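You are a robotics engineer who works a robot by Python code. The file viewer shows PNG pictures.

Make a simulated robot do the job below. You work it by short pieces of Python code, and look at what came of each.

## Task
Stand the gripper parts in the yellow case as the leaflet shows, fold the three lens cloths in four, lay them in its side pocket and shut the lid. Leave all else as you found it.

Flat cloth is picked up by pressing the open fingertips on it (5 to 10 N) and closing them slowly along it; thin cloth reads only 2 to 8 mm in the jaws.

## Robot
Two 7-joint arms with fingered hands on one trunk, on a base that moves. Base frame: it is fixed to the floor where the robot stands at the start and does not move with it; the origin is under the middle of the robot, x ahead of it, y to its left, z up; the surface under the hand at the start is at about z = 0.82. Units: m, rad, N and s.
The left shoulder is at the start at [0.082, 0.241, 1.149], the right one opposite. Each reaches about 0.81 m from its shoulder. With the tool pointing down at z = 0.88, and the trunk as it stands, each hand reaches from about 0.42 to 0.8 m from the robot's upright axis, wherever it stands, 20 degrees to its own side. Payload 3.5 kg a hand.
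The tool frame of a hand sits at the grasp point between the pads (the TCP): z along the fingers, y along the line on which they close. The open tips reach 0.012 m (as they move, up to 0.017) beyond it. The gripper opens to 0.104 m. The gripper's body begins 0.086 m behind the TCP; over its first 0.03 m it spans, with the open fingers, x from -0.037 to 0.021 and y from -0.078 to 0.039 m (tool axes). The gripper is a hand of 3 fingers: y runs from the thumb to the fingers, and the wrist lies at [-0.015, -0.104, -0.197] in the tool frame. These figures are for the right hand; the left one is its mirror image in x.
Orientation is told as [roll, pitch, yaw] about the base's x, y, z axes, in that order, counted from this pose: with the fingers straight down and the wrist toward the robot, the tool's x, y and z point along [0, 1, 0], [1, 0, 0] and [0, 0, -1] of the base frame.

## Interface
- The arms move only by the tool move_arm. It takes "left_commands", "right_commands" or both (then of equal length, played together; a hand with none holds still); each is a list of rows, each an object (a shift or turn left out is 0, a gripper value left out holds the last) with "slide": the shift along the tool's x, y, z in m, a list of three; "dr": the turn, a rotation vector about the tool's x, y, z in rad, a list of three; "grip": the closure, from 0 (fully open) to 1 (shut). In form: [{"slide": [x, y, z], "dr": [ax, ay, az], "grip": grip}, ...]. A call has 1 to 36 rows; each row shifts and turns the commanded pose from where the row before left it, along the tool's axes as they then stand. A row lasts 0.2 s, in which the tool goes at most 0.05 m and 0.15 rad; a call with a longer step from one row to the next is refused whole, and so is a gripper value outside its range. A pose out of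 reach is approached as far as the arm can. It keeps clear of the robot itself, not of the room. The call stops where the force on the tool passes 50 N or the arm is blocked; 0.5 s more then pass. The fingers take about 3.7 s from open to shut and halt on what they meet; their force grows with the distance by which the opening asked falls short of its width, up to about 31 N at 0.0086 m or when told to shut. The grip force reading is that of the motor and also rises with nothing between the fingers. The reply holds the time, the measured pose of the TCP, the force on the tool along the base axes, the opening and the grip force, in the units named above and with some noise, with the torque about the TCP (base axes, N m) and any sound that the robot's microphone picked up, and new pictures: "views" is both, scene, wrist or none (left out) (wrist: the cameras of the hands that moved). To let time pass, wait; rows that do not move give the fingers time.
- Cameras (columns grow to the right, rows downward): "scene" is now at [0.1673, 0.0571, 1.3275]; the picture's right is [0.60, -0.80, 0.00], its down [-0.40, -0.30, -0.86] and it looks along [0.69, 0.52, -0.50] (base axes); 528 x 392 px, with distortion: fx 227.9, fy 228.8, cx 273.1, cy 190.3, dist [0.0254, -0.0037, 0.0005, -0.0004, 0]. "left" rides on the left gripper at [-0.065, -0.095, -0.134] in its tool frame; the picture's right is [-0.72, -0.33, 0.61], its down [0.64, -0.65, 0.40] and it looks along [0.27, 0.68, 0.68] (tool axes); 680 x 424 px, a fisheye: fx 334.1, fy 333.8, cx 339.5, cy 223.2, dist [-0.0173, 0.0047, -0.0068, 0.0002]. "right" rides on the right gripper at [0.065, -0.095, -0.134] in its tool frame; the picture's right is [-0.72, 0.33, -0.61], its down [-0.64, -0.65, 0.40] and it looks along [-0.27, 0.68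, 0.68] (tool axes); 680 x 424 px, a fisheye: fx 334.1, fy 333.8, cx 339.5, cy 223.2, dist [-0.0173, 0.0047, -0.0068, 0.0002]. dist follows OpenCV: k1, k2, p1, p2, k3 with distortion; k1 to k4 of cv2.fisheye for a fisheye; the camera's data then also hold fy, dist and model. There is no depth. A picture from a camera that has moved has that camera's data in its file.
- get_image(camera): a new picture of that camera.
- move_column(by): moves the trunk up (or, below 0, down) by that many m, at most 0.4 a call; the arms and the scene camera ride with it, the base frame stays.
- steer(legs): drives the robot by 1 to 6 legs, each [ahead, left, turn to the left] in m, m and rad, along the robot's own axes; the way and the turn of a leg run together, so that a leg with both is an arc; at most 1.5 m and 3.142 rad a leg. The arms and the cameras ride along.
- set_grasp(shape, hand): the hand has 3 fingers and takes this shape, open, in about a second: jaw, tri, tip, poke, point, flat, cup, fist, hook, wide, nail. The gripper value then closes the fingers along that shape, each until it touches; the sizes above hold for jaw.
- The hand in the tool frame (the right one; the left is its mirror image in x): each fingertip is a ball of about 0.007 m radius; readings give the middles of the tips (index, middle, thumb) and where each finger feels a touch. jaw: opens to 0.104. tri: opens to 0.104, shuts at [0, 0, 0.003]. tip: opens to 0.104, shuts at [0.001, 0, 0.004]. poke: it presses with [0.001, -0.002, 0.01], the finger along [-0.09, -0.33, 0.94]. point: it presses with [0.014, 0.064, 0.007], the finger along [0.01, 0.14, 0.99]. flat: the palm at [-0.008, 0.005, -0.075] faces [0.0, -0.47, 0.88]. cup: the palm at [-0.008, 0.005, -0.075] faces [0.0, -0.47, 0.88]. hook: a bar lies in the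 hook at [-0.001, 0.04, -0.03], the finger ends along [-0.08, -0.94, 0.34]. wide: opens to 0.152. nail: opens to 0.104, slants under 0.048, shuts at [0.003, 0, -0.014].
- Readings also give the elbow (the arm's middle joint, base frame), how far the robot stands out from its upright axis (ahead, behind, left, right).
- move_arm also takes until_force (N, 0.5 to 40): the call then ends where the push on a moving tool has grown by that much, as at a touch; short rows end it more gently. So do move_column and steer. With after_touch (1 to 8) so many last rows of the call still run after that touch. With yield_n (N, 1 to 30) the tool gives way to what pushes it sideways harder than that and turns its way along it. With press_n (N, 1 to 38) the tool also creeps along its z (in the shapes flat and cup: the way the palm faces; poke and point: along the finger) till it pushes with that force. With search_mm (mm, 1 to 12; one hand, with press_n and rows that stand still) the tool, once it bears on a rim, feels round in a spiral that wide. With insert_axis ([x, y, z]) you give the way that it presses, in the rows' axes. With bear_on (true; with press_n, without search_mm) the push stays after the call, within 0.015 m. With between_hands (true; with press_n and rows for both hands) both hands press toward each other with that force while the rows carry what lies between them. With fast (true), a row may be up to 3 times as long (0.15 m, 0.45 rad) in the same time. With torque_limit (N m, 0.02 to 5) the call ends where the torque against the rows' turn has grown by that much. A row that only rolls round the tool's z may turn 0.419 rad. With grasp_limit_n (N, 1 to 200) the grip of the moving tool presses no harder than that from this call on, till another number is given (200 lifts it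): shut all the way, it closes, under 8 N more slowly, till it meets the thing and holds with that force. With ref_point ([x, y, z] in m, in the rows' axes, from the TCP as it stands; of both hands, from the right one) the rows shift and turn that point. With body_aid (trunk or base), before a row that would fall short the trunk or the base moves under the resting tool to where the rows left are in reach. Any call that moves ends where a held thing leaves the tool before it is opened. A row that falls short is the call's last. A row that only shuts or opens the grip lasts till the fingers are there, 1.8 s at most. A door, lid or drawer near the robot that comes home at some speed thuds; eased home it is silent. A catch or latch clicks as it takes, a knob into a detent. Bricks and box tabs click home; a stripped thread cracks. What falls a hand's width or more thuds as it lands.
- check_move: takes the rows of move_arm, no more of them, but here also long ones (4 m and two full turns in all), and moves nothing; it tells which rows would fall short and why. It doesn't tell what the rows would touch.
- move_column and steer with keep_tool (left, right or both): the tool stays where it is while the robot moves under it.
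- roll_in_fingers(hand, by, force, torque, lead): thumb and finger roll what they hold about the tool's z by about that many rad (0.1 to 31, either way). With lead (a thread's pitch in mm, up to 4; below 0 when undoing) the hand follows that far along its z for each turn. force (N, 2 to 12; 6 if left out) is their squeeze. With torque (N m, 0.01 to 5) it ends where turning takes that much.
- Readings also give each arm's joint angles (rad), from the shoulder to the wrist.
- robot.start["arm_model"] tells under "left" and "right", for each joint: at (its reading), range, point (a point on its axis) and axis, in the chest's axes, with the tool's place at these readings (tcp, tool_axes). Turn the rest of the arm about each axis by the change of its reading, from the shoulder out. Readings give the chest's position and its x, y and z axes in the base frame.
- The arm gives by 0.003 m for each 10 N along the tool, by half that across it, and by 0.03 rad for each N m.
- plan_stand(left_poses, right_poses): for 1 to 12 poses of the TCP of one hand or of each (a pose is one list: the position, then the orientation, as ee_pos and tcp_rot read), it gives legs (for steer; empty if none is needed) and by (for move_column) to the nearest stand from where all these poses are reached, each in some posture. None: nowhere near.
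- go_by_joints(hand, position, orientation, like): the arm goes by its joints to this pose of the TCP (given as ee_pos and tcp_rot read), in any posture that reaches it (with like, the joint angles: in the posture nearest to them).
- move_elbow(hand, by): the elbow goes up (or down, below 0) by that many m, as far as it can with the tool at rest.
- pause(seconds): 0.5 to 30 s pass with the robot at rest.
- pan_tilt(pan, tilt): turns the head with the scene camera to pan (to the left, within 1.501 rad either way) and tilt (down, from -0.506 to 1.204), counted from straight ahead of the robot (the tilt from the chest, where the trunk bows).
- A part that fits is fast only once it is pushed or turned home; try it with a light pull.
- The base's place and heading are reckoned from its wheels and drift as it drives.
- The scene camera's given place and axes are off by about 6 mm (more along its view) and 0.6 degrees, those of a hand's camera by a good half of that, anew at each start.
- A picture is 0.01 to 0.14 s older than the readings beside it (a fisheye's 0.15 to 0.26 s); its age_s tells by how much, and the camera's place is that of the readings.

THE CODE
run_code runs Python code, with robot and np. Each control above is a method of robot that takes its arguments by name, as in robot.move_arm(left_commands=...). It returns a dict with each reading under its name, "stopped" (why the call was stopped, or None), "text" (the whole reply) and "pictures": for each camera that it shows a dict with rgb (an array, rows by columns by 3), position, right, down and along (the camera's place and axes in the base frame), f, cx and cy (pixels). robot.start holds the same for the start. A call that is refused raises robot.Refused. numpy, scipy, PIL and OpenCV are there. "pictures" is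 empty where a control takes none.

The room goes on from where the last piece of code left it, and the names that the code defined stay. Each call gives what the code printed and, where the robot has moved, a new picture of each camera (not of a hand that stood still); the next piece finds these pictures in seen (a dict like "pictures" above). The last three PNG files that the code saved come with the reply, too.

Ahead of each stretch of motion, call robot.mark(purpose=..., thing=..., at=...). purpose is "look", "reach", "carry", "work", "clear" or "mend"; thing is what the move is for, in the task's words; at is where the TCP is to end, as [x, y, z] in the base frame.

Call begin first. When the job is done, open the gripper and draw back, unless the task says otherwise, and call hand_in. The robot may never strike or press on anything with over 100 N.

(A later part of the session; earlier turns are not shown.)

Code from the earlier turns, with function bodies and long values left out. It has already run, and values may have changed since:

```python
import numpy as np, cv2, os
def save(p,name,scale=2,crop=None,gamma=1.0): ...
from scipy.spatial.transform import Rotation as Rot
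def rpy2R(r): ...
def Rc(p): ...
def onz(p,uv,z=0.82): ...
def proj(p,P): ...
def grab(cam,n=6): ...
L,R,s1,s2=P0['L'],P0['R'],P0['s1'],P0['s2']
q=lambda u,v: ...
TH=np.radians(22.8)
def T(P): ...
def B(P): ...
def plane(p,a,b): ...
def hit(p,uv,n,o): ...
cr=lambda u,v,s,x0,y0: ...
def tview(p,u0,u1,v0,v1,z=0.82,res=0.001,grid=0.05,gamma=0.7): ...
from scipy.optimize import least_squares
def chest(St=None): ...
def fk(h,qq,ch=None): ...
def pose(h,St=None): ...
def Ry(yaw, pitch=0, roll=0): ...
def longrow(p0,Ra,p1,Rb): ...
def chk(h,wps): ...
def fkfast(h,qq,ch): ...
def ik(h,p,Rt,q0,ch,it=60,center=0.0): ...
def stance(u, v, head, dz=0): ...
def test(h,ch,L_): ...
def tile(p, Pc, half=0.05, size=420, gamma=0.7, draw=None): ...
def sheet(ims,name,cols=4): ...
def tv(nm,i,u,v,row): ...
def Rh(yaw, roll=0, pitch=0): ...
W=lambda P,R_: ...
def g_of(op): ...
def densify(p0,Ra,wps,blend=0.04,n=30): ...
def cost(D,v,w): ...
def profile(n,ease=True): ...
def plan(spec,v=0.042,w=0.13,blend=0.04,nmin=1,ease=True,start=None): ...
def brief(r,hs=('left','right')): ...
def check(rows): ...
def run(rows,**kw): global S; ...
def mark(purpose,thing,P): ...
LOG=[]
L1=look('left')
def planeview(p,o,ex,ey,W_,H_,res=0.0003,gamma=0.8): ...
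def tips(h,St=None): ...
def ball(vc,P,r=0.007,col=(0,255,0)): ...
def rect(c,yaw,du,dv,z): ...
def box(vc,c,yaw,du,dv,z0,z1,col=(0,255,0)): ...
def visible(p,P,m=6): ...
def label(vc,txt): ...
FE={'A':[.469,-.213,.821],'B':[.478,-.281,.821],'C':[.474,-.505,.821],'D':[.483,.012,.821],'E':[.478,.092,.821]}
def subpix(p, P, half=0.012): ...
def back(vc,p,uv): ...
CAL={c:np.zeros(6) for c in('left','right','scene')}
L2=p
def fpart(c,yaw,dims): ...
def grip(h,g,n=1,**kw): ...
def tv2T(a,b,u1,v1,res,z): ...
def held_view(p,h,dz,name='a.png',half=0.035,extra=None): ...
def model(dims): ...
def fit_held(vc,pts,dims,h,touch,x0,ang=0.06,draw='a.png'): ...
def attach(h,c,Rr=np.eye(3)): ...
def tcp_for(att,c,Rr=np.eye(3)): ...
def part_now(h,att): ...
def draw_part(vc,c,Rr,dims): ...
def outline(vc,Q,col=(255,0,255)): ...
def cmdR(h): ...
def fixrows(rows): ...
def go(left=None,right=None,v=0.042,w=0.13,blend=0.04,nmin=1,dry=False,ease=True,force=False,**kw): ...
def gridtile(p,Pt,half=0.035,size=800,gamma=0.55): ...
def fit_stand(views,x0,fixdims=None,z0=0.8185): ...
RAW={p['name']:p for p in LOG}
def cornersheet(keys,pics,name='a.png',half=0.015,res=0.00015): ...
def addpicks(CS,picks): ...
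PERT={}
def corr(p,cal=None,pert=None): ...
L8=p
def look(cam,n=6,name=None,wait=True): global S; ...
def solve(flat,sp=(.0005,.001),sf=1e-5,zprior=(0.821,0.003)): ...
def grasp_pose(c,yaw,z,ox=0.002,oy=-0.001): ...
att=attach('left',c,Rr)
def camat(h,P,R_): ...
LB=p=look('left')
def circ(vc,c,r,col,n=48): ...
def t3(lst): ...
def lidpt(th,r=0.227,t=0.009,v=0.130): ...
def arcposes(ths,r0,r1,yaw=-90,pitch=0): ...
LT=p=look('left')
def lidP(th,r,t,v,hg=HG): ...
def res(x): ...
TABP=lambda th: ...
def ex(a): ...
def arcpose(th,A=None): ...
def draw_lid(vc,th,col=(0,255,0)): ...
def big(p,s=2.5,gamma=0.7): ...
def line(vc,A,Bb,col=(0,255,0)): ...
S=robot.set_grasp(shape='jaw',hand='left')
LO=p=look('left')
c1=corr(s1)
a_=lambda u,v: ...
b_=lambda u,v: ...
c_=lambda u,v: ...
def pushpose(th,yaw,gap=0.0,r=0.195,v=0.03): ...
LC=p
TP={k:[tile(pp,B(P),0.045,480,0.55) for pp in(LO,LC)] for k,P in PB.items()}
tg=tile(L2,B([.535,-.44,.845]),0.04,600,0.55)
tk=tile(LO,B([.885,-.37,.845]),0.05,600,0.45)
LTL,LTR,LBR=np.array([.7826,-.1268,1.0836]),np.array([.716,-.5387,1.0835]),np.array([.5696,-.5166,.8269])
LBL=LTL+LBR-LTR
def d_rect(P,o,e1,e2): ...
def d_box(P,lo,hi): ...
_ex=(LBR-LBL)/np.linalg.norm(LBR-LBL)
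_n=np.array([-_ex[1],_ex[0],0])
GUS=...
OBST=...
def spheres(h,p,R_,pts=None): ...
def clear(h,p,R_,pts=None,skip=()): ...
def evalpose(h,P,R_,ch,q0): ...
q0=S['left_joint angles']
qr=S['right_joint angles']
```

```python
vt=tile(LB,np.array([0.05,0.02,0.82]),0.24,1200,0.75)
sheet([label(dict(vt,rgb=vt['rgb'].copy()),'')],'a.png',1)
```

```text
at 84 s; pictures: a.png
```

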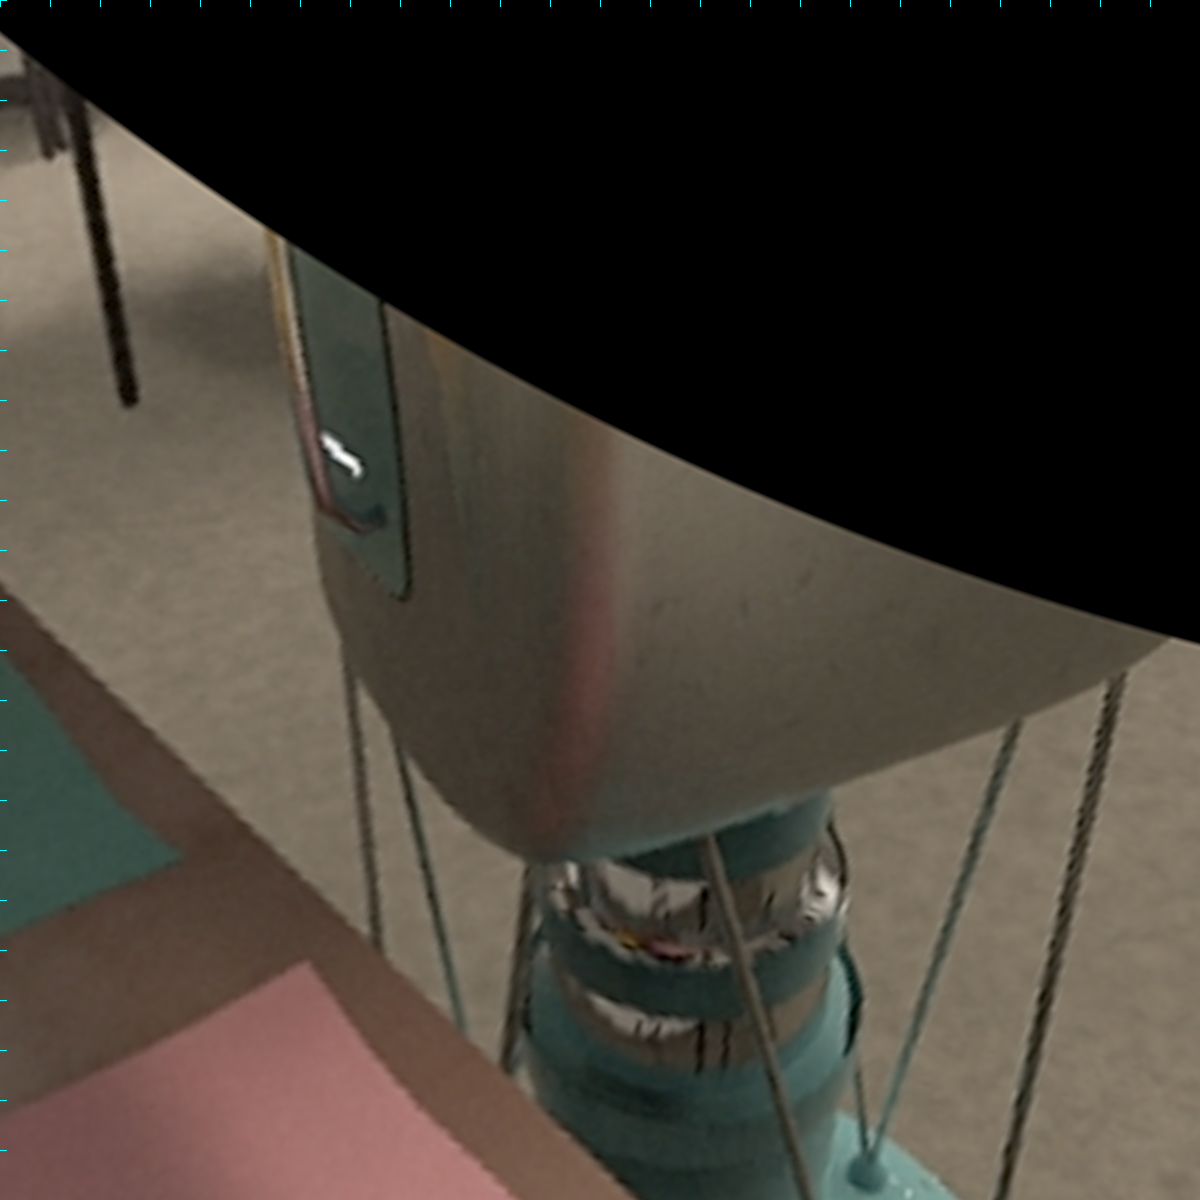

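```python
s=least_squares(lambda x:np.r_[proj(vt,[x[0],x[1],x[2]])-(408,603),proj(vt,[x[0],-x[1],x[2]])-(318,510)],[.1,.05,.82]); print('panel',s.x,s.fun)
cz=np.array([0.1741,0,0.9847]); cx=np.array([0.9847,0,-0.1741])
for h in(0.76,0.78,0.80,0.82):
    o=np.array([0,0,h])
    print(h,[hit(vt,uv,cz,o).round(3).tolist() for uv in((322,585),(345,660),(440,795),(520,857),(600,858),(830,790),(1165,640))])
print('front plane',[hit(vt,uv,cx,np.array([s.x[0],0,s.x[2]])).round(3).tolist() for uv in((322,585),(345,660),(440,795),(520,857),(590,600))])
```

```text
panel [0.1394 0.0452 0.8462] [-22.9034   8.4735  25.9963  -9.6178]
0.76 [[0.14, -0.169, 0.735], [0.14, -0.096, 0.735], [0.12, 0.022, 0.739], [0.099, 0.073, 0.742], [0.072, 0.088, 0.747], [-0.021, 0.095, 0.764], [-0.179, 0.078, 0.792]]
0.78 [[0.143, -0.136, 0.755], [0.144, -0.067, 0.755], [0.124, 0.045, 0.758], [0.105, 0.094, 0.762], [0.078, 0.109, 0.766], [-0.01, 0.116, 0.782], [-0.161, 0.099, 0.808]]
0.8 [[0.147, -0.103, 0.774], [0.147, -0.037, 0.774], [0.128, 0.069, 0.777], [0.11, 0.116, 0.781], [0.085, 0.129, 0.785], [0.001, 0.136, 0.8], [-0.142, 0.12, 0.825]]
0.82 [[0.15, -0.07, 0.794], [0.15, -0.008, 0.793], [0.132, 0.093, 0.797], [0.115, 0.137, 0.8], [0.091, 0.15, 0.804], [0.012, 0.156, 0.818], [-0.123, 0.141, 0.842]]
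front plane [[0.376, 2.295, 2.186], [0.371, 2.061, 2.157], [0.122, 0.034, 0.749], [0.162, 0.332, 0.975], [0.182, 0.433, 1.086]]
at 84 s; pictures: none, as the robot has not moved
```

```python
FR=[np.zeros(3)]   # odometry corrections (dx,dy,dth) per stand
def Dof(i=-1):
    x=FR[i]; return Rot.from_euler('z',x[2]).as_matrix(),np.array([x[0],x[1],0])
def pose(h,St=None):
    DR,Dt=Dof(0 if St is robot.start else -1); St=St or S; return DR@np.array(St[h+'_ee_pos'])+Dt,DR@rpy2R(St[h+'_tcp_rot'])
def chest(St=None):
    St=St or S; DR,Dt=Dof(); return DR@np.array(St['chest position'])+Dt,DR@np.array(St['chest axes']).T
def stand():
    DR,Dt=Dof(); x,y,a=S['robot x, y, heading']; P=T(DR@[x,y,0]+Dt); return np.array([P[0],P[1],np.degrees(a+FR[-1][2]-TH)])
def corr(p,cal=None,pert=None):
    raw=p.get('raw',p); x=(cal or CAL)[raw['cam']]; DR,Dt=Dof(raw.get('fr',0)); M=Rc(raw)@DR.T
    d=(PERT if pert is None else pert).get(raw['name'],np.zeros(6))
    o=dict(raw); o['raw']=raw; o['position']=DR@np.array(raw['position'])+Dt+(x[:3]+d[:3])@M
    o['right'],o['down'],o['along']=cv2.Rodrigues(x[3:6]+d[3:])[0]@M
    return o
def look(cam,n=6,name=None):
    global S
    if not S.get('_paused'):
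        S=robot.pause(seconds=0.5); S['_paused']=True
        for l in S['text'].split('\n'):
            if l.startswith('heard'): print('  >',l)
    p=grab(cam,n); p['name']=name or '%s%d'%(cam[0],len(LOG)); p['cam']=cam; p['fr']=len(FR)-1
    if cam!='scene': p['tool']=pose(cam); p['tips']=tips(cam)
    LOG.append(p); return corr(p)
def fixrows(rows):
    for h in rows:
        E=(Dof()[0]@cmdR(h)).T@pose(h)[1]
        for r in rows[h]:
            r['slide']=list(map(float,E@r['slide'])); r['dr']=list(map(float,E@r['dr']))
    return rows
def mark(purpose,thing,P):
    DR,Dt=Dof(); robot.mark(purpose=purpose,thing=thing,at=[float(x) for x in DR.T@(B(P)-Dt)])
def legs_to(*targets):
    cur=stand(); legs=[]
    for u,v,hd in targets:
        a=np.radians(cur[2]); dth=np.radians(hd-cur[2]); d=np.array([u-cur[0],v-cur[1]]); d=np.array([[np.cos(a),np.sin(a)],[-np.sin(a),np.cos(a)]])@d
        if abs(dth)>1e-3:
            V=np.array([[np.sin(dth),-(1-np.cos(dth))],[1-np.cos(dth),np.sin(dth)]])/dth; d=np.linalg.solve(V,d)
        legs.append([float(d[0]),float(d[1]),float(dth)]); cur=np.array([u,v,hd])
    return legs
def drive(*targets,**kw):
    global S
    legs=legs_to(*targets); print('legs',np.round(legs,3))
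    S=robot.steer(legs=legs,**kw); FR.append(FR[-1].copy()); brief(S); print('stand',stand().round(3),S['stands out'])
print(stand())
mark('reach','silver gripper part behind the case',[.771,-.0565,.846])
go(left=dict(wps=[W([.69,0.0,1.03],Rh(-62))],grip=g_of(0.07)))
drive((0.012,0.02,-66),keep_tool='left')
```

```text
[ -0.0012  -0.     -22.8   ]
check(7 rows): every row is in reach
t 85.7 stopped: None
left T [ 0.6888 -0.0001  1.03  ] rpy [  0.   -0.1 -62.3] F [-0.2, 0.2, 0.3] op 0.0699 gf 0.0 q [ 1.97  0.82 -1.69  1.28  1.87 -1.03 -0.27]
  > left joints allow a turn about the tool's z of: [0.698, -2.443]
legs [[-0.005  0.024 -0.754]]
t 92.4 stopped: None
left T [ 0.6889 -0.014   1.0301] rpy [ -0.1   0.2 -63.7] F [-0.1, -0.4, -0.1] op 0.0699 gf 0.0 q [ 2.22  2.11 -1.52  1.83  1.6  -1.46 -0.23]
right T [-0.1069 -0.7019  1.0004] rpy [  0.    0.  -59.5] F [-0.4, 0.5, 0.1] op 0.0405 gf 0.0 q [ 1.83  1.08 -1.56  1.44 -1.7   1.04 -2.87]
stand [  0.014   0.024 -67.204] [0.68, 0.24, 0.66, 0.55]
at 92 s; pictures: scene, right, left
```

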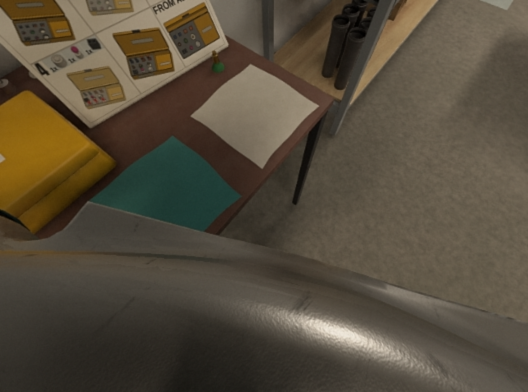

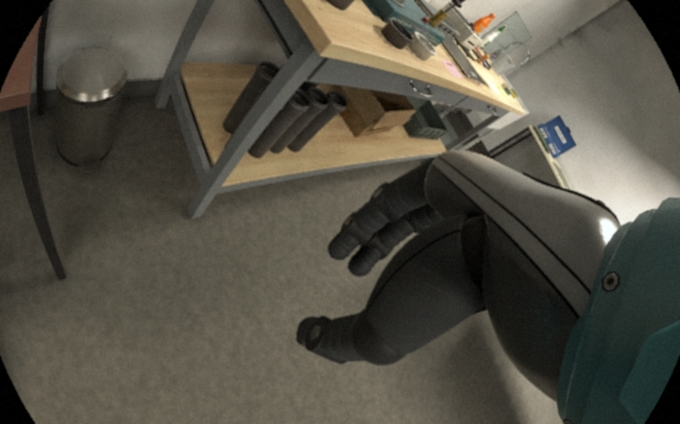

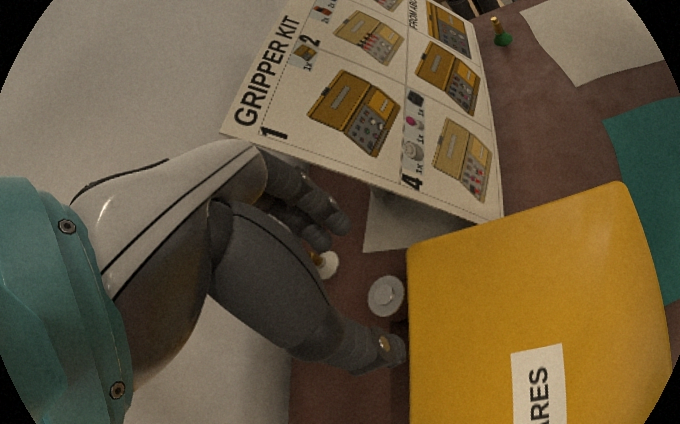

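```python
REF={}
def patch(p,P,half,res=0.0005):
    return tview(p,P[0]-half,P[0]+half-1e-6,P[1]-half,P[1]+half-1e-6,z=P[2],res=res,grid=0,gamma=1)
for k,pp in dict(A=L8,B=L1,C=L1,D=corr(L),E=corr(L),F=L8,G=L8,H=c1).items():
    REF[k]=(np.array(FE[k]),cv2.GaussianBlur(patch(corr(pp),FE[k],0.014),(0,0),1.5))
REF['D']=(np.array(FE['D']),cv2.GaussianBlur(patch(corr(R),FE['D'],0.012),(0,0),1))
REF['foot']=(np.array([.8216,-.1334,.823]),cv2.GaussianBlur(patch(LO,[.8216,-.1334,.823],0.014),(0,0),1.5))
def find(p,k,search=0.025):
    P,tp=REF[k]; h=tp.shape[0]*0.0005/2
    if not visible(p,B(P),8): return None
    im=patch(p,P,h+search).astype(np.float32); tp=tp.astype(np.float32)
    m=cv2.matchTemplate(im,tp,cv2.TM_CCOEFF_NORMED); _,sc_,_,(a,b)=cv2.minMaxLoc(m)
    c=(m.shape[0]-1)/2; Q=P+[-(b-c)*0.0005,-(a-c)*0.0005,0]
    return sc_,proj(p,B(Q)),Q-P
def register(pics,keys=None,extra=(),thr=0.88,search=0.025):
    ob=list(extra)
    for p in pics:
        p=corr(p)
        for k in keys or REF:
            f=find(p,k,search)
            if f and f[0]>thr: ob.append((p,REF[k][0],f[1])); print('  ',p['name'],k,round(f[0],2),(f[2][:2]*1000).round(1))
    x0=FR[-1].copy()
    def res(x):
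        FR[-1]=x; r=[]
        for p,P,uv in ob: r+=list((T(onz(corr(p),uv,P[2]))-P)[:2]/(0.001 if p['cam']!='scene' else 0.0015))
        return np.r_[r,(x-x0)/[.02,.02,.03]]
    s=least_squares(res,x0,x_scale=.001,loss='soft_l1'); FR[-1]=s.x; print('FR',s.x,'res',s.fun[:-3].round(1),'stand',stand().round(4))
pl=look('left'); ps_=look('scene'); pr=RG=look('right')
register([pl,ps_])
pl=corr(pl); vc=big(pl)
outline(vc,B([LTL,LTR,LBR,LBL])); draw_lid(vc,0); circ(vc,B([.7708,-.0565,.851]),.023,(255,0,0)); sheet([vc],'a.png',1)
save(pr,'b.png',2.5,gamma=0.7)
```

```text
l32 B 0.96 [-5. -5.]
   l32 C 0.99 [-5.5 -2. ]
   l32 foot 0.98 [ 0.5 -7.5]
   s33 B 0.98 [-4.5 -5. ]
   s33 C 0.98 [-8.5 -2.5]
   s33 G 0.99 [-4.  -1.5]
   s33 H 1.0 [-6.5 -1.5]
FR [ 0.0013 -0.0011  0.0111] res [-1.1 -1.2  0.9  1.8  2.8  0.1 -0.4 -0.8 -1.4  0.8 -0.1 -0.2 -0.1 -0.2] stand [  0.0144   0.0231 -66.569 ]
at 93 s; pictures: scene, a.png, b.png
```

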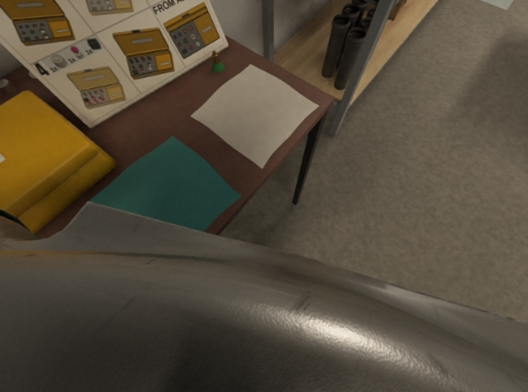

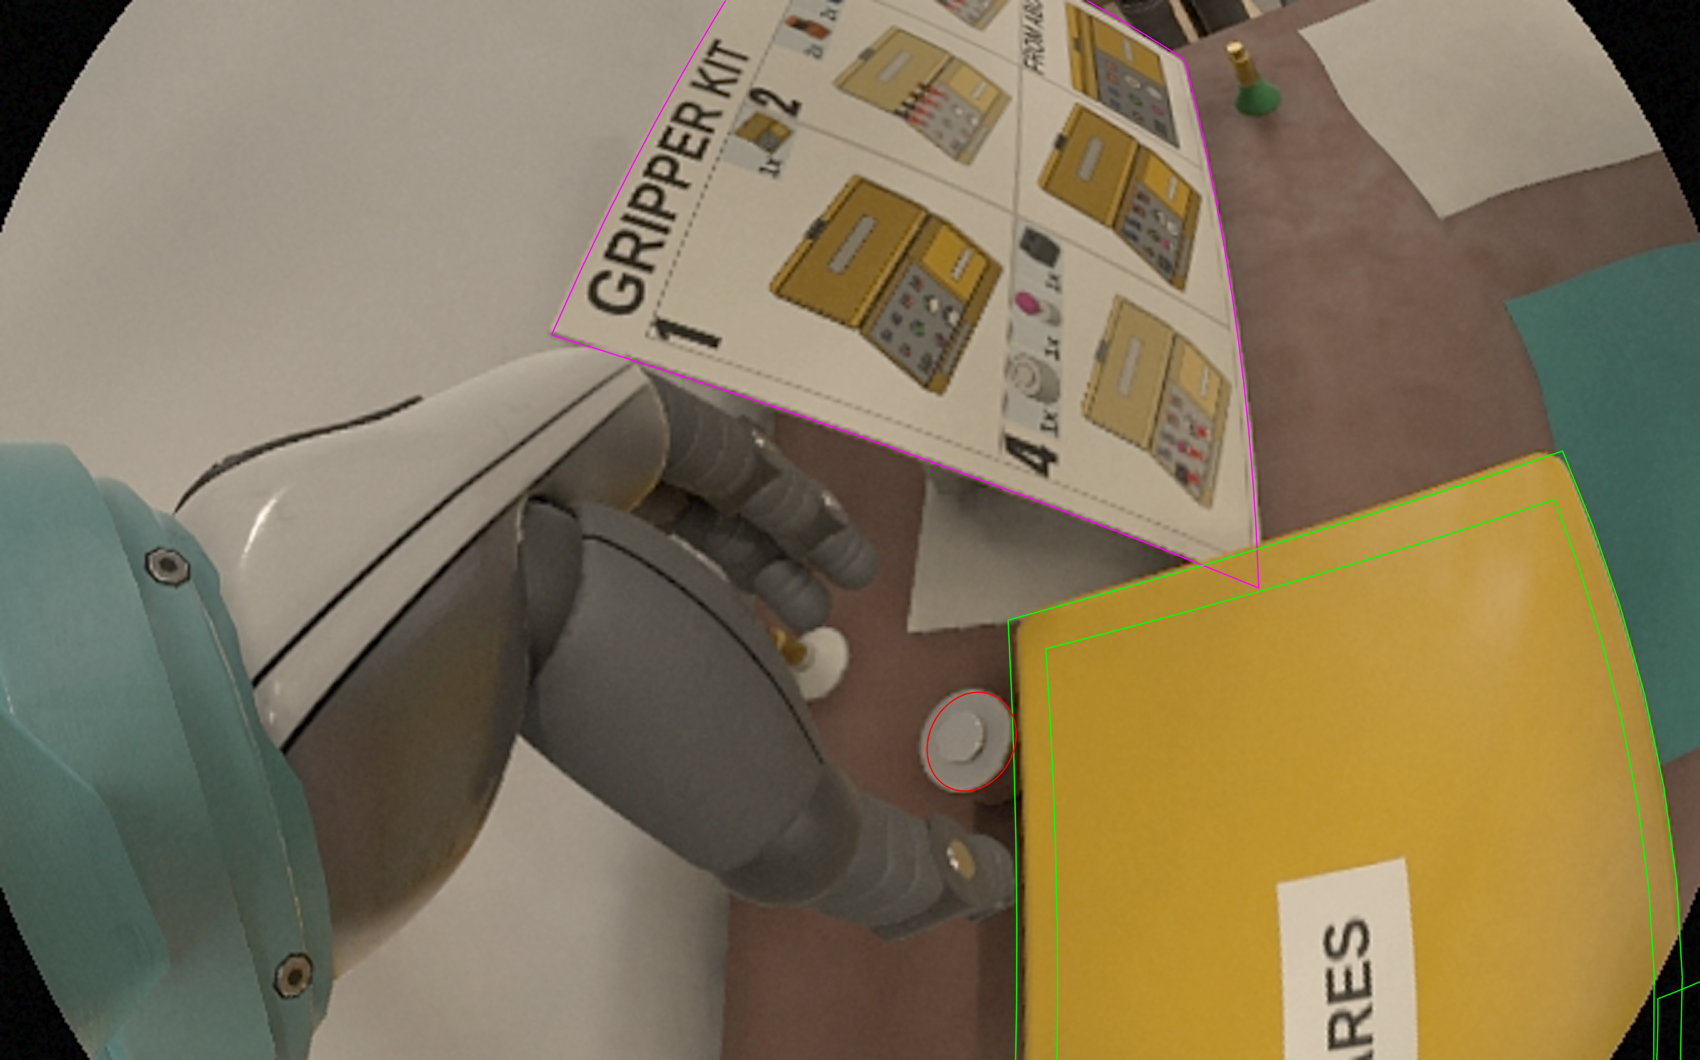

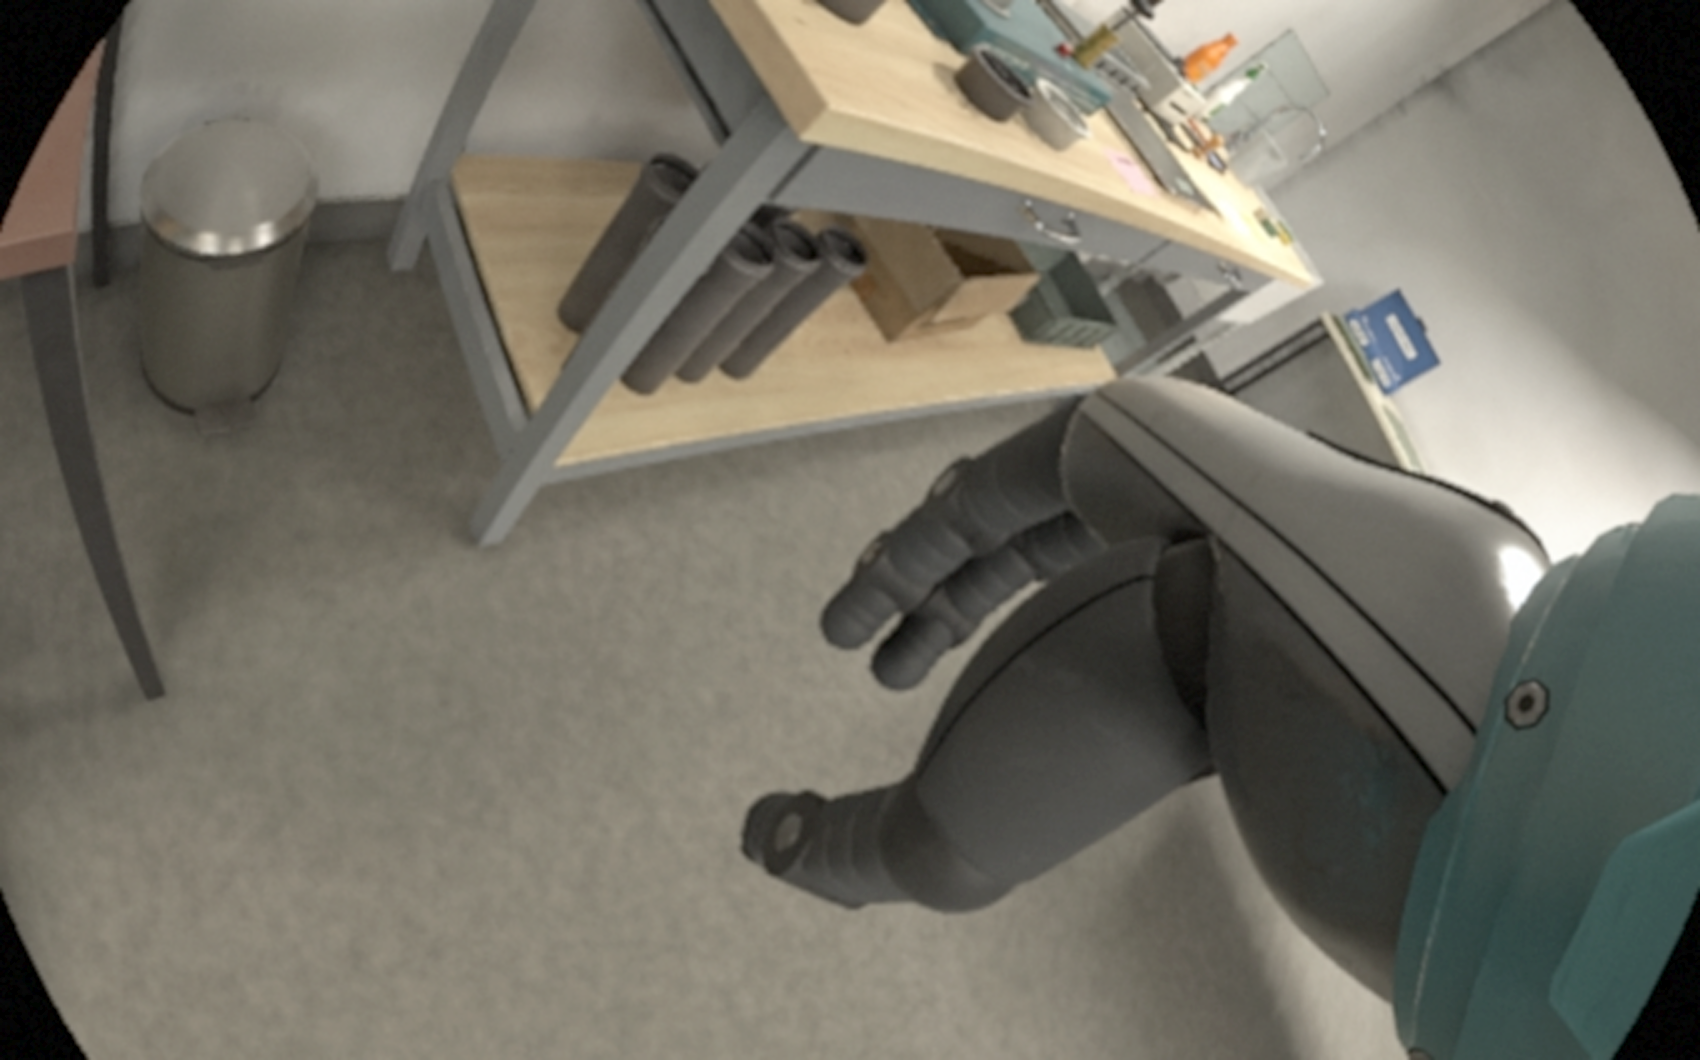

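```python
def sim(h,wps,blend=0.04,skip=(),verbose=True,q0=None,ch=None,start=None):
    rows,poses=plan({h:dict(wps=wps)},0.02,0.08,blend,start=start and {h:start}); qq=np.array(q0 if q0 is not None else S[h+'_joint angles']); ch=ch or chest(); out={}; worst=0; mgm=9
    for p,R_ in poses[h]:
        qq,err,mg,pts=ik(h,p,R_,qq,ch,it=25,center=0.1); worst=max(worst,err); mgm=min(mgm,mg)
        nm,P,r=spheres(h,p,R_,pts)
        for k,f in OBST.items():
            d=f(P)-r; i=d.argmin()
            if d[i]<out.get(k,(9,))[0]: out[k]=(round(float(d[i]),3),nm[i],T(p).round(2).tolist())
    if verbose: print('sim err %.3f mg %.2f'%(worst,mgm),qq.round(2),{k:v for k,v in out.items() if v[0]<0.045 and k not in skip})
    return qq
wp=[W([.765,-.015,.975],Rh(-85)),W([.774,-.055,.915],Rh(-90))]
sim('left',wp+[W([.773,-.057,.846],Rh(-90))])
go(left=dict(wps=wp),v=0.035)
p=look('left'); TS=tile(p,B([.772,-.057,.85]),0.05,800,0.55); sheet([label(dict(TS,rgb=TS['rgb'].copy()),'')],'a.png',1)
```

```text
sim err 0.000 mg 0.27 [ 2.05  1.64 -2.28  1.03  2.45 -0.97 -1.37] {'leaflet': (0.042, 'palm', [0.77, -0.05, 0.91]), 'case': (0.025, 'thumb', [0.77, -0.06, 0.85]), 'table': (0.032, 'finger', [0.77, -0.06, 0.85])}
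check(7 rows): every row is in reach
t 94.7 stopped: None
left T [ 0.7745 -0.0547  0.9143] rpy [  0.    0.2 -90.1] F [0.1, 0.4, -0.2] op 0.0699 gf 0.1 q [ 2.22  1.72 -2.08  1.1   2.1  -1.19 -1.14]
  > left joints allow a turn about the tool's z of: [0.524, -3.665]
at 95 s; pictures: scene, left, a.png
```

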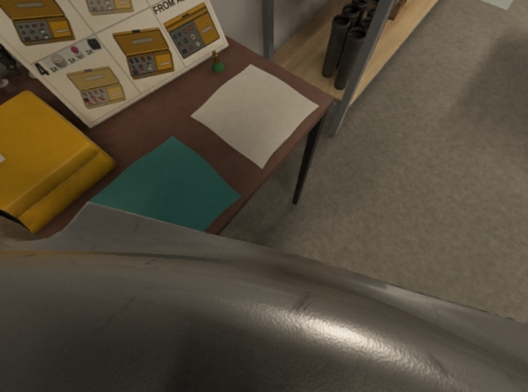

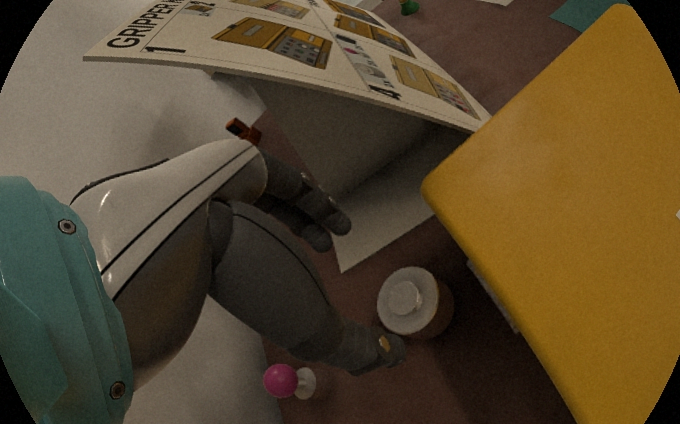

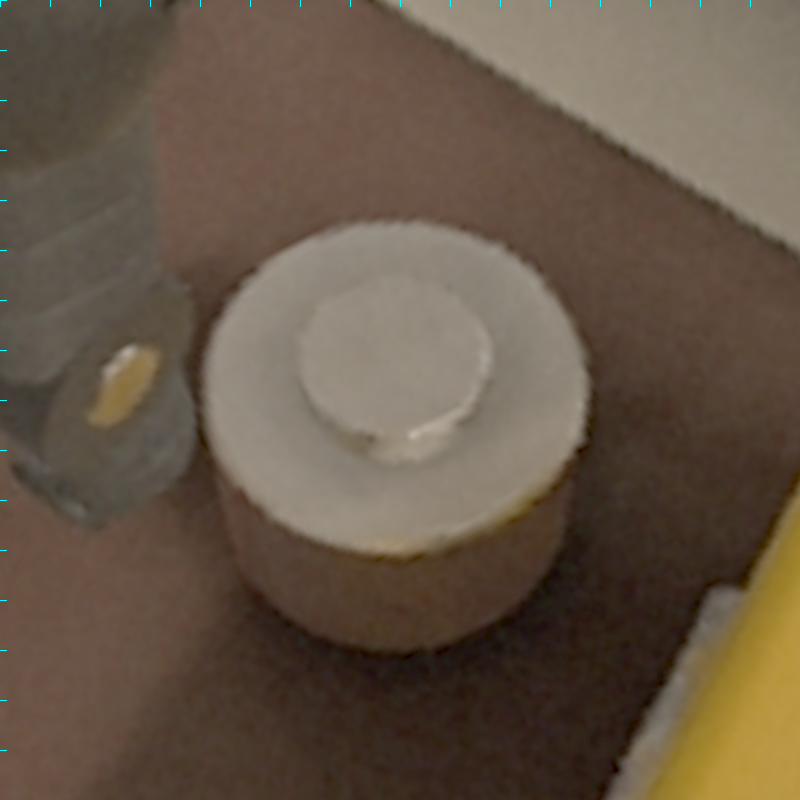

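```python
def fit_round(vc,rings,x0,free=()):
    # rings: (radius, z, pixel list); names in free are fitted: ('r',i) or ('z',i)
    def res(x):
        rr=[[r,z] for r,z,_ in rings]
        for k,(a,idx) in enumerate(free):
            for i in np.atleast_1d(idx): rr[i][0 if a=='r' else 1]=x[2+k]
        o=[]
        for (r,z),(_,_,pts) in zip(rr,rings):
            P=T(onz(vc,np.array(pts,float).reshape(-1,2),z))
            o+=list(np.linalg.norm(P[:,:2]-x[:2],axis=1)-r) if r>0 else list((P[:,:2]-x[:2]).ravel())
        return np.array(o)*1000
    s=least_squares(res,list(x0)+[rings[np.atleast_1d(i)[0]][0 if a=='r' else 1] for a,i in free],x_scale=.001); print(s.x,'res mm',s.fun.round(1)); return s.x
x=fit_round(TS,[(.023,.851,[(200,390),(592,390),(395,220),(400,557),(255,272),(540,500)]),(.023,.82,[(400,652),(270,602),(530,600)])],[.772,-.057],free=(('r',[0,1]),('z',0)))
cS=x[:2]; Gp=grasp_pose(cS,-90,0.845,ox=0.002,oy=-0.0005)
mark('reach','silver gripper part',T(Gp[0]))
go(left=dict(wps=[(Gp[0]+[0,0,.03],Gp[1]),Gp],grip=g_of(0.064)),v=0.022)
p=look('left')
def ex(a):
    circ(a,B([*cS,x[3]]),x[2],(255,0,0))
    for t in tips('left'): ball(a,t)
hv=held_view(p,'left',0.0,extra=ex,half=0.05)
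```

```text
[ 0.7738 -0.0594  0.0245  0.8501] res mm [ 0.2  0.  -0.1  0.1  0.  -0.2 -0.  -0.2  0.2]
check(5 rows): every row is in reach
t 96.6 stopped: None
left T [ 0.7718 -0.0598  0.8454] rpy [  0.    0.  -90.1] F [0.1, 0.0, -0.2] op 0.0647 gf 0.1 q [ 2.14  1.65 -2.36  1.04  2.43 -0.97 -1.35]
  > left joints allow a turn about the tool's z of: [0.524, -0.524]
at 97 s; pictures: scene, left, a.png
```

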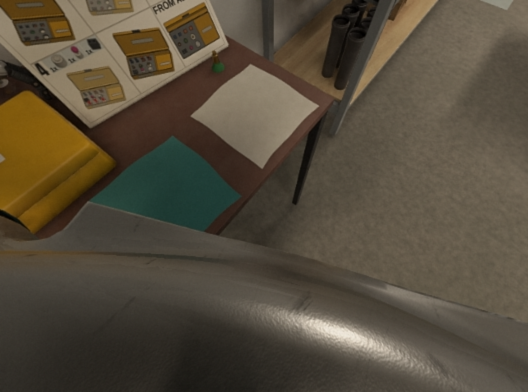

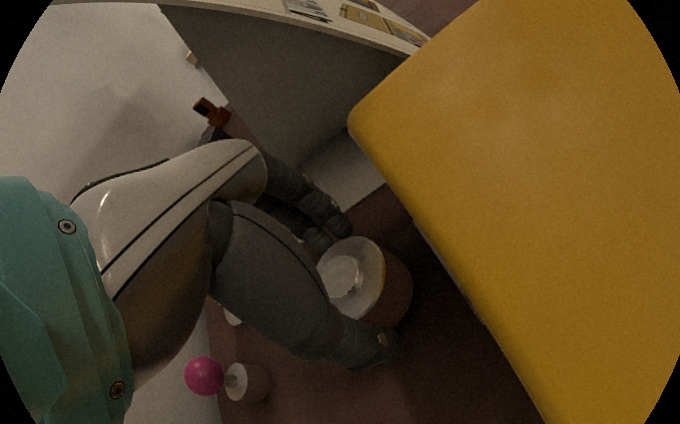

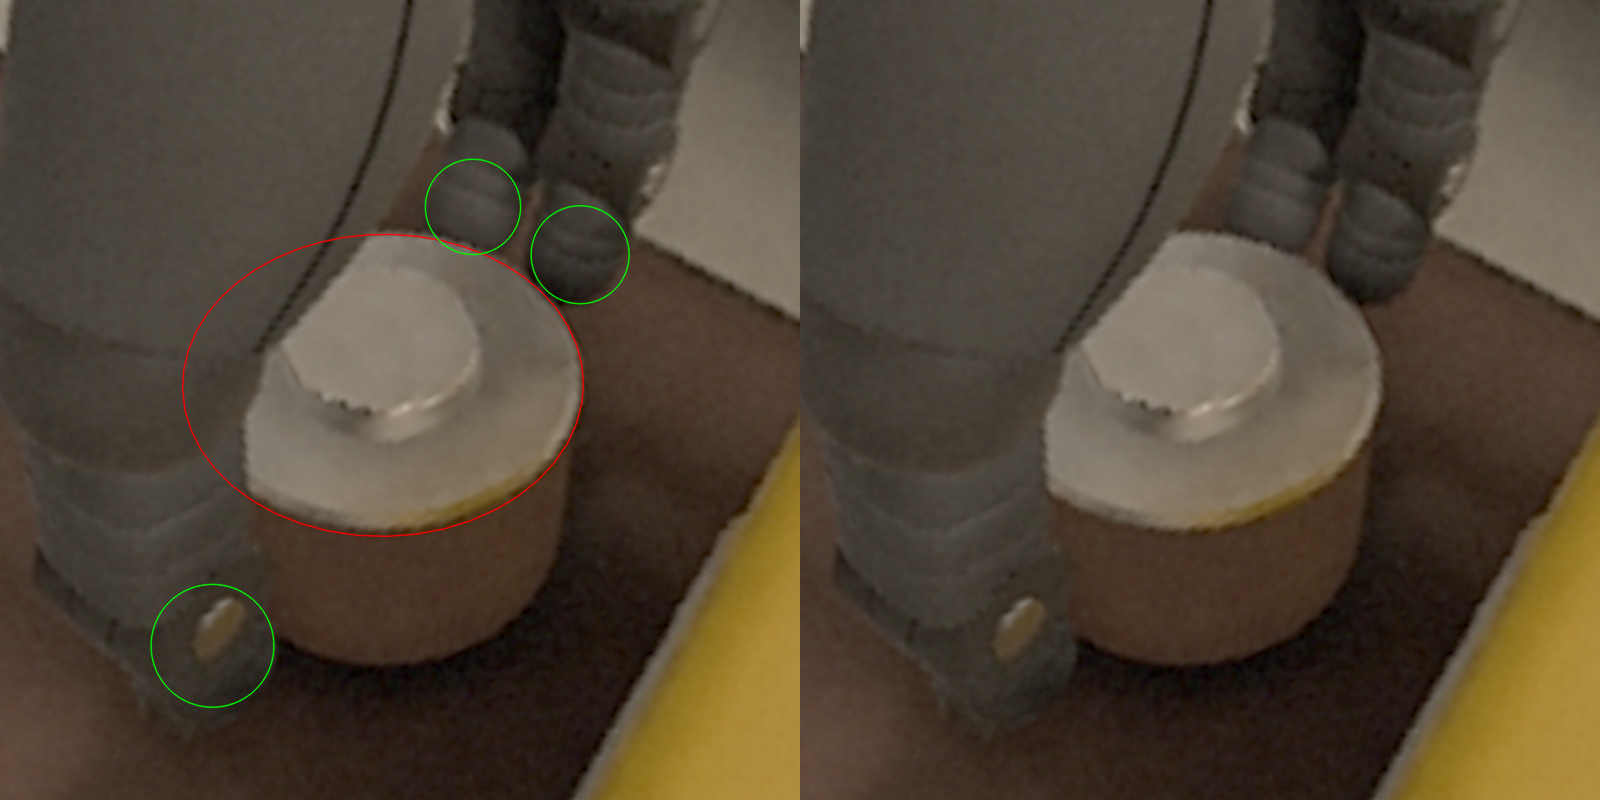

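```python
F0=np.array(S['left_mean force'])
r=grip('left',1,grasp_limit_n=18); assert 0.04<r['left_opening']<0.056
att=attach('left',[*cS,0.82]); ST={'silver':[.555,-.16]}
Rz=lambda a:Rot.from_euler('z',a,degrees=True).as_matrix()
wp=[tcp_for(att,[.775,-.05,.935]),tcp_for(att,[.66,-.03,.95],Rz(20)),tcp_for(att,[.565,-.15,.935],Rz(38)),tcp_for(att,[*ST['silver'],.832],Rz(40))]
sim('left',wp,0.03)
mark('carry','silver gripper part, set in front while the lid is down',T(tcp_for(att,[*ST['silver'],.82],Rz(40))[0]))
go(left=dict(wps=wp),v=0.036,blend=0.03)
p=look('left'); print(np.array(S['left_mean force'])-F0)
hv=held_view(p,'left',0.0,half=0.06)
```

```text
t 98.7 stopped: None
left T [ 0.7715 -0.0596  0.8453] rpy [  0.    0.  -90.1] F [0.1, -0.2, 0.1] op 0.0399 gf 18.0 q [ 2.14  1.65 -2.35  1.04  2.42 -0.97 -1.35]
  > left_mean force: [0.21, -0.12, -0.05]
  > left_touch: [[-0.0038, 0.022, 0.0046], [0.0099, 0.021, 0.0041], [-0.0008, -0.0248, 0.0028]]
  > right_mean force: [-0.34, 0.41, -0.2]
  > left joints allow a turn about the tool's z of: [0.524, -0.698]
Traceback (most recent call last):
  File "code84", line 3, in <module>
    r=grip('left',1,grasp_limit_n=18); assert 0.04<r['left_opening']<0.056
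                                              ^^^^^^^^^^^^^^^^^^^^^^^^^^^^
AssertionError
at 99 s; pictures: scene, left
```

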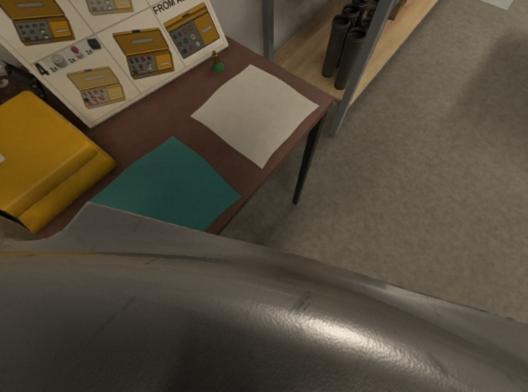

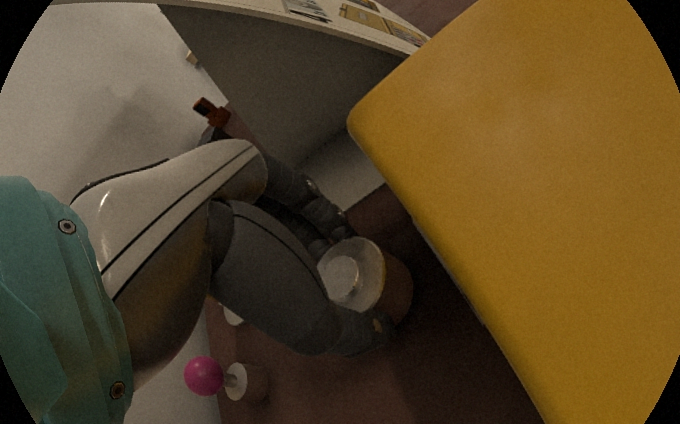

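```python
LSv=p
att=attach('left',[*cS,0.82]); ST={'silver':[.555,-.16]}
Rz=lambda a:Rot.from_euler('z',a,degrees=True).as_matrix()
wp=[tcp_for(att,[.775,-.05,.935]),tcp_for(att,[.66,-.03,.95],Rz(20)),tcp_for(att,[.565,-.15,.935],Rz(38)),tcp_for(att,[*ST['silver'],.832],Rz(40))]
sim('left',wp,0.03)
mark('carry','silver gripper part, set in front while the lid is down',T(tcp_for(att,[*ST['silver'],.82],Rz(40))[0]))
go(left=dict(wps=wp),v=0.036,blend=0.03)
p=look('left'); print(np.array(S['left_mean force'])-F0)
hv=held_view(p,'left',0.0,half=0.06)
```

```text
sim err 0.000 mg 0.11 [ 1.92  1.79 -2.14  2.36  0.65 -0.98  1.16] {'leaflet': (0.032, 'finger', [0.75, -0.05, 0.96]), 'case': (0.024, 'thumb', [0.77, -0.06, 0.86]), 'table': (0.043, 'finger', [0.77, -0.06, 0.86])}
check(15 rows): every row is in reach
t 102.2 stopped: None
left T [ 0.5535 -0.1621  0.8574] rpy [  0.1  -0.1 -50.4] F [0.3, 0.3, -1.4] op 0.0391 gf 17.6 q [ 1.88  1.79 -2.1   2.36  0.65 -0.98  1.16]
  > left_touch: [[-0.0044, 0.0217, 0.0038], [0.0096, 0.0204, 0.0042], [-0.0009, -0.0244, 0.0027]]
  > left joints allow a turn about the tool's z of: [3.84, -1.92]
[-0.03  0.25 -1.17]
at 103 s; pictures: scene, left, a.png
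```

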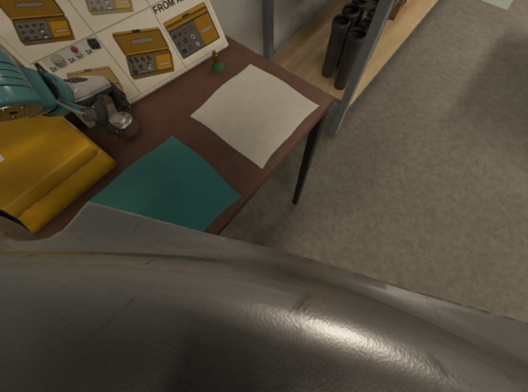

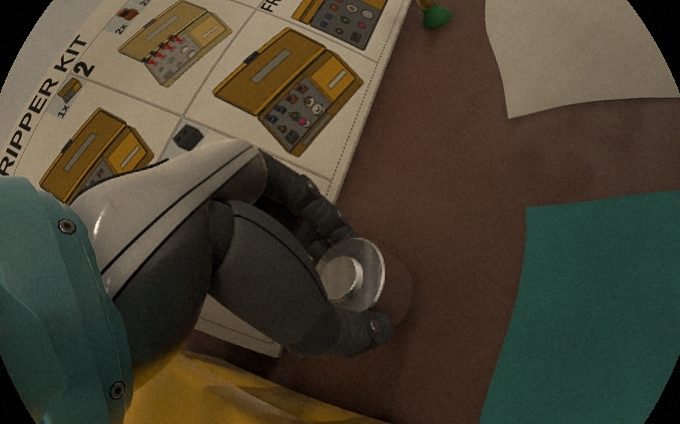

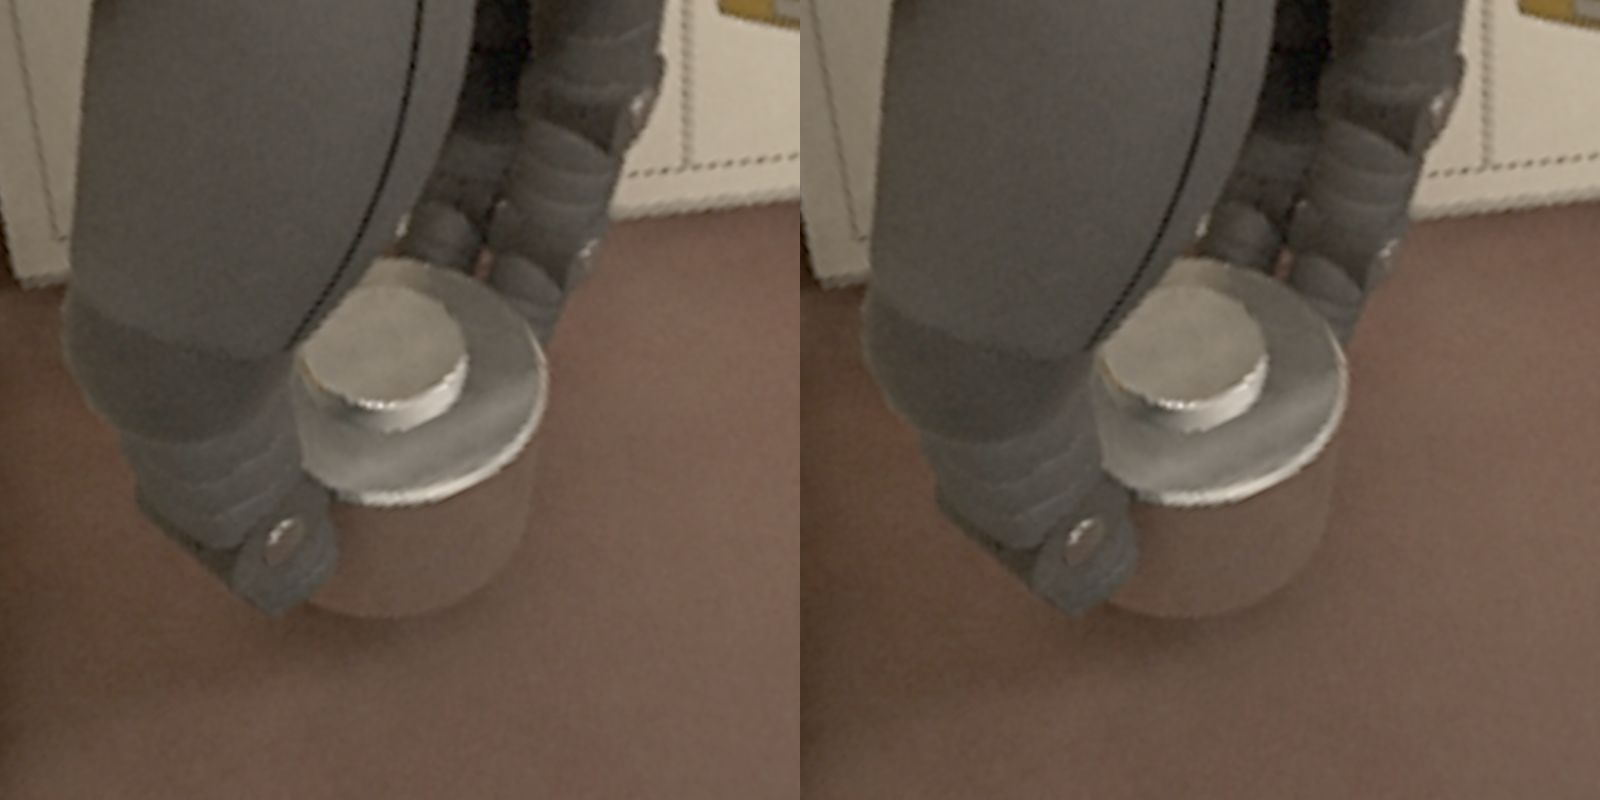

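```python
def down(h,dist=0.02,f=4,v=0.004):
    p_,R_=pose(h); return go(**{h:dict(wps=[(p_-[0,0,dist],R_)])},v=v,ease=False,until_force=f)
r=down('left'); assert r['stopped']; print(part_now('left',att)[0])
ST['silver']=part_now('left',att)[0][:2]
mark('clear','silver gripper part',T(pose('left')[0])+[0,0,.08])
r=grip('left',g_of(0.062))
p_,R_=pose('left')
wp=[(p_+[0,0,.115],R_),W([.68,-.03,.985],Rh(-42)),W([.82,-.02,.97],Rh(-35)),W([.885,-.052,.918],Rh(-35))]
sim('left',wp+[W([.886,-.053,.868],Rh(-35))],0.035)
mark('reach','magenta ball gripper part',[.886,-.053,.868])
go(left=dict(wps=wp,grip=g_of(0.046),gfrom=0.4),blend=0.035)
p=look('left'); TS=tile(p,B([.887,-.053,.85]),0.05,800,0.55); sheet([label(dict(TS,rgb=TS['rgb'].copy()),'')],'a.png',1)
```

```text
check(6 rows): every row is in reach
t 104.4 stopped: stopped in row 6 (left hand): the force on the tool changed by as much as was asked; the commanded pose now lies on the row's line, as far along as the tool got
left T [ 0.5538 -0.1627  0.8454] rpy [  0.1  -0.2 -49.8] F [0.5, 0.0, 1.1] op 0.0386 gf 17.6 q [ 1.86  1.77 -2.13  2.34  0.6  -0.95  1.22]
  > left_touch: [[-0.0042, 0.0225, 0.0046], [0.01, 0.0215, 0.0032], [0.0, -0.0249, 0.0031]]
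  > left joints allow a turn about the tool's z of: [3.84, -1.745]
  > stopped in row 6 (left hand): the force on the tool changed by as much as was asked; the commanded pose now lies on the row's line, as far along as the tool got
[ 0.5555 -0.161   0.8201]
t 105.8 stopped: None
left T [ 0.5531 -0.1618  0.8454] rpy [  0.1  -0.1 -49.8] F [0.4, -0.4, 0.2] op 0.0624 gf 0.1 q [ 1.86  1.77 -2.13  2.35  0.6  -0.95  1.22]
  > left_mean force: [0.58, -0.37, 0.47]
  > right_mean force: [-0.67, 0.06, 0.12]
  > left joints allow a turn about the tool's z of: [3.84, -1.745]
sim err 0.000 mg 0.08 [ 1.86  1.51 -2.1   0.88  1.99 -0.62 -0.21] {'case': (0.024, 'thumb', [0.55, -0.16, 0.86]), 'wall': (0.027, 'palm', [0.89, -0.05, 0.88]), 'table': (0.043, 'finger', [0.55, -0.16, 0.86])}
check(14 rows): every row is in reach
t 108.9 stopped: None
left T [ 0.8855 -0.0519  0.9176] rpy [ -0.1   0.  -35.3] F [-0.4, 0.0, -0.1] op 0.0454 gf 0.1 q [ 1.93  1.57 -1.91  0.94  1.75 -0.8  -0.13]
  > left joints allow a turn about the tool's z of: [0.349, -1.571]
at 109 s; pictures: scene, left, a.png
```

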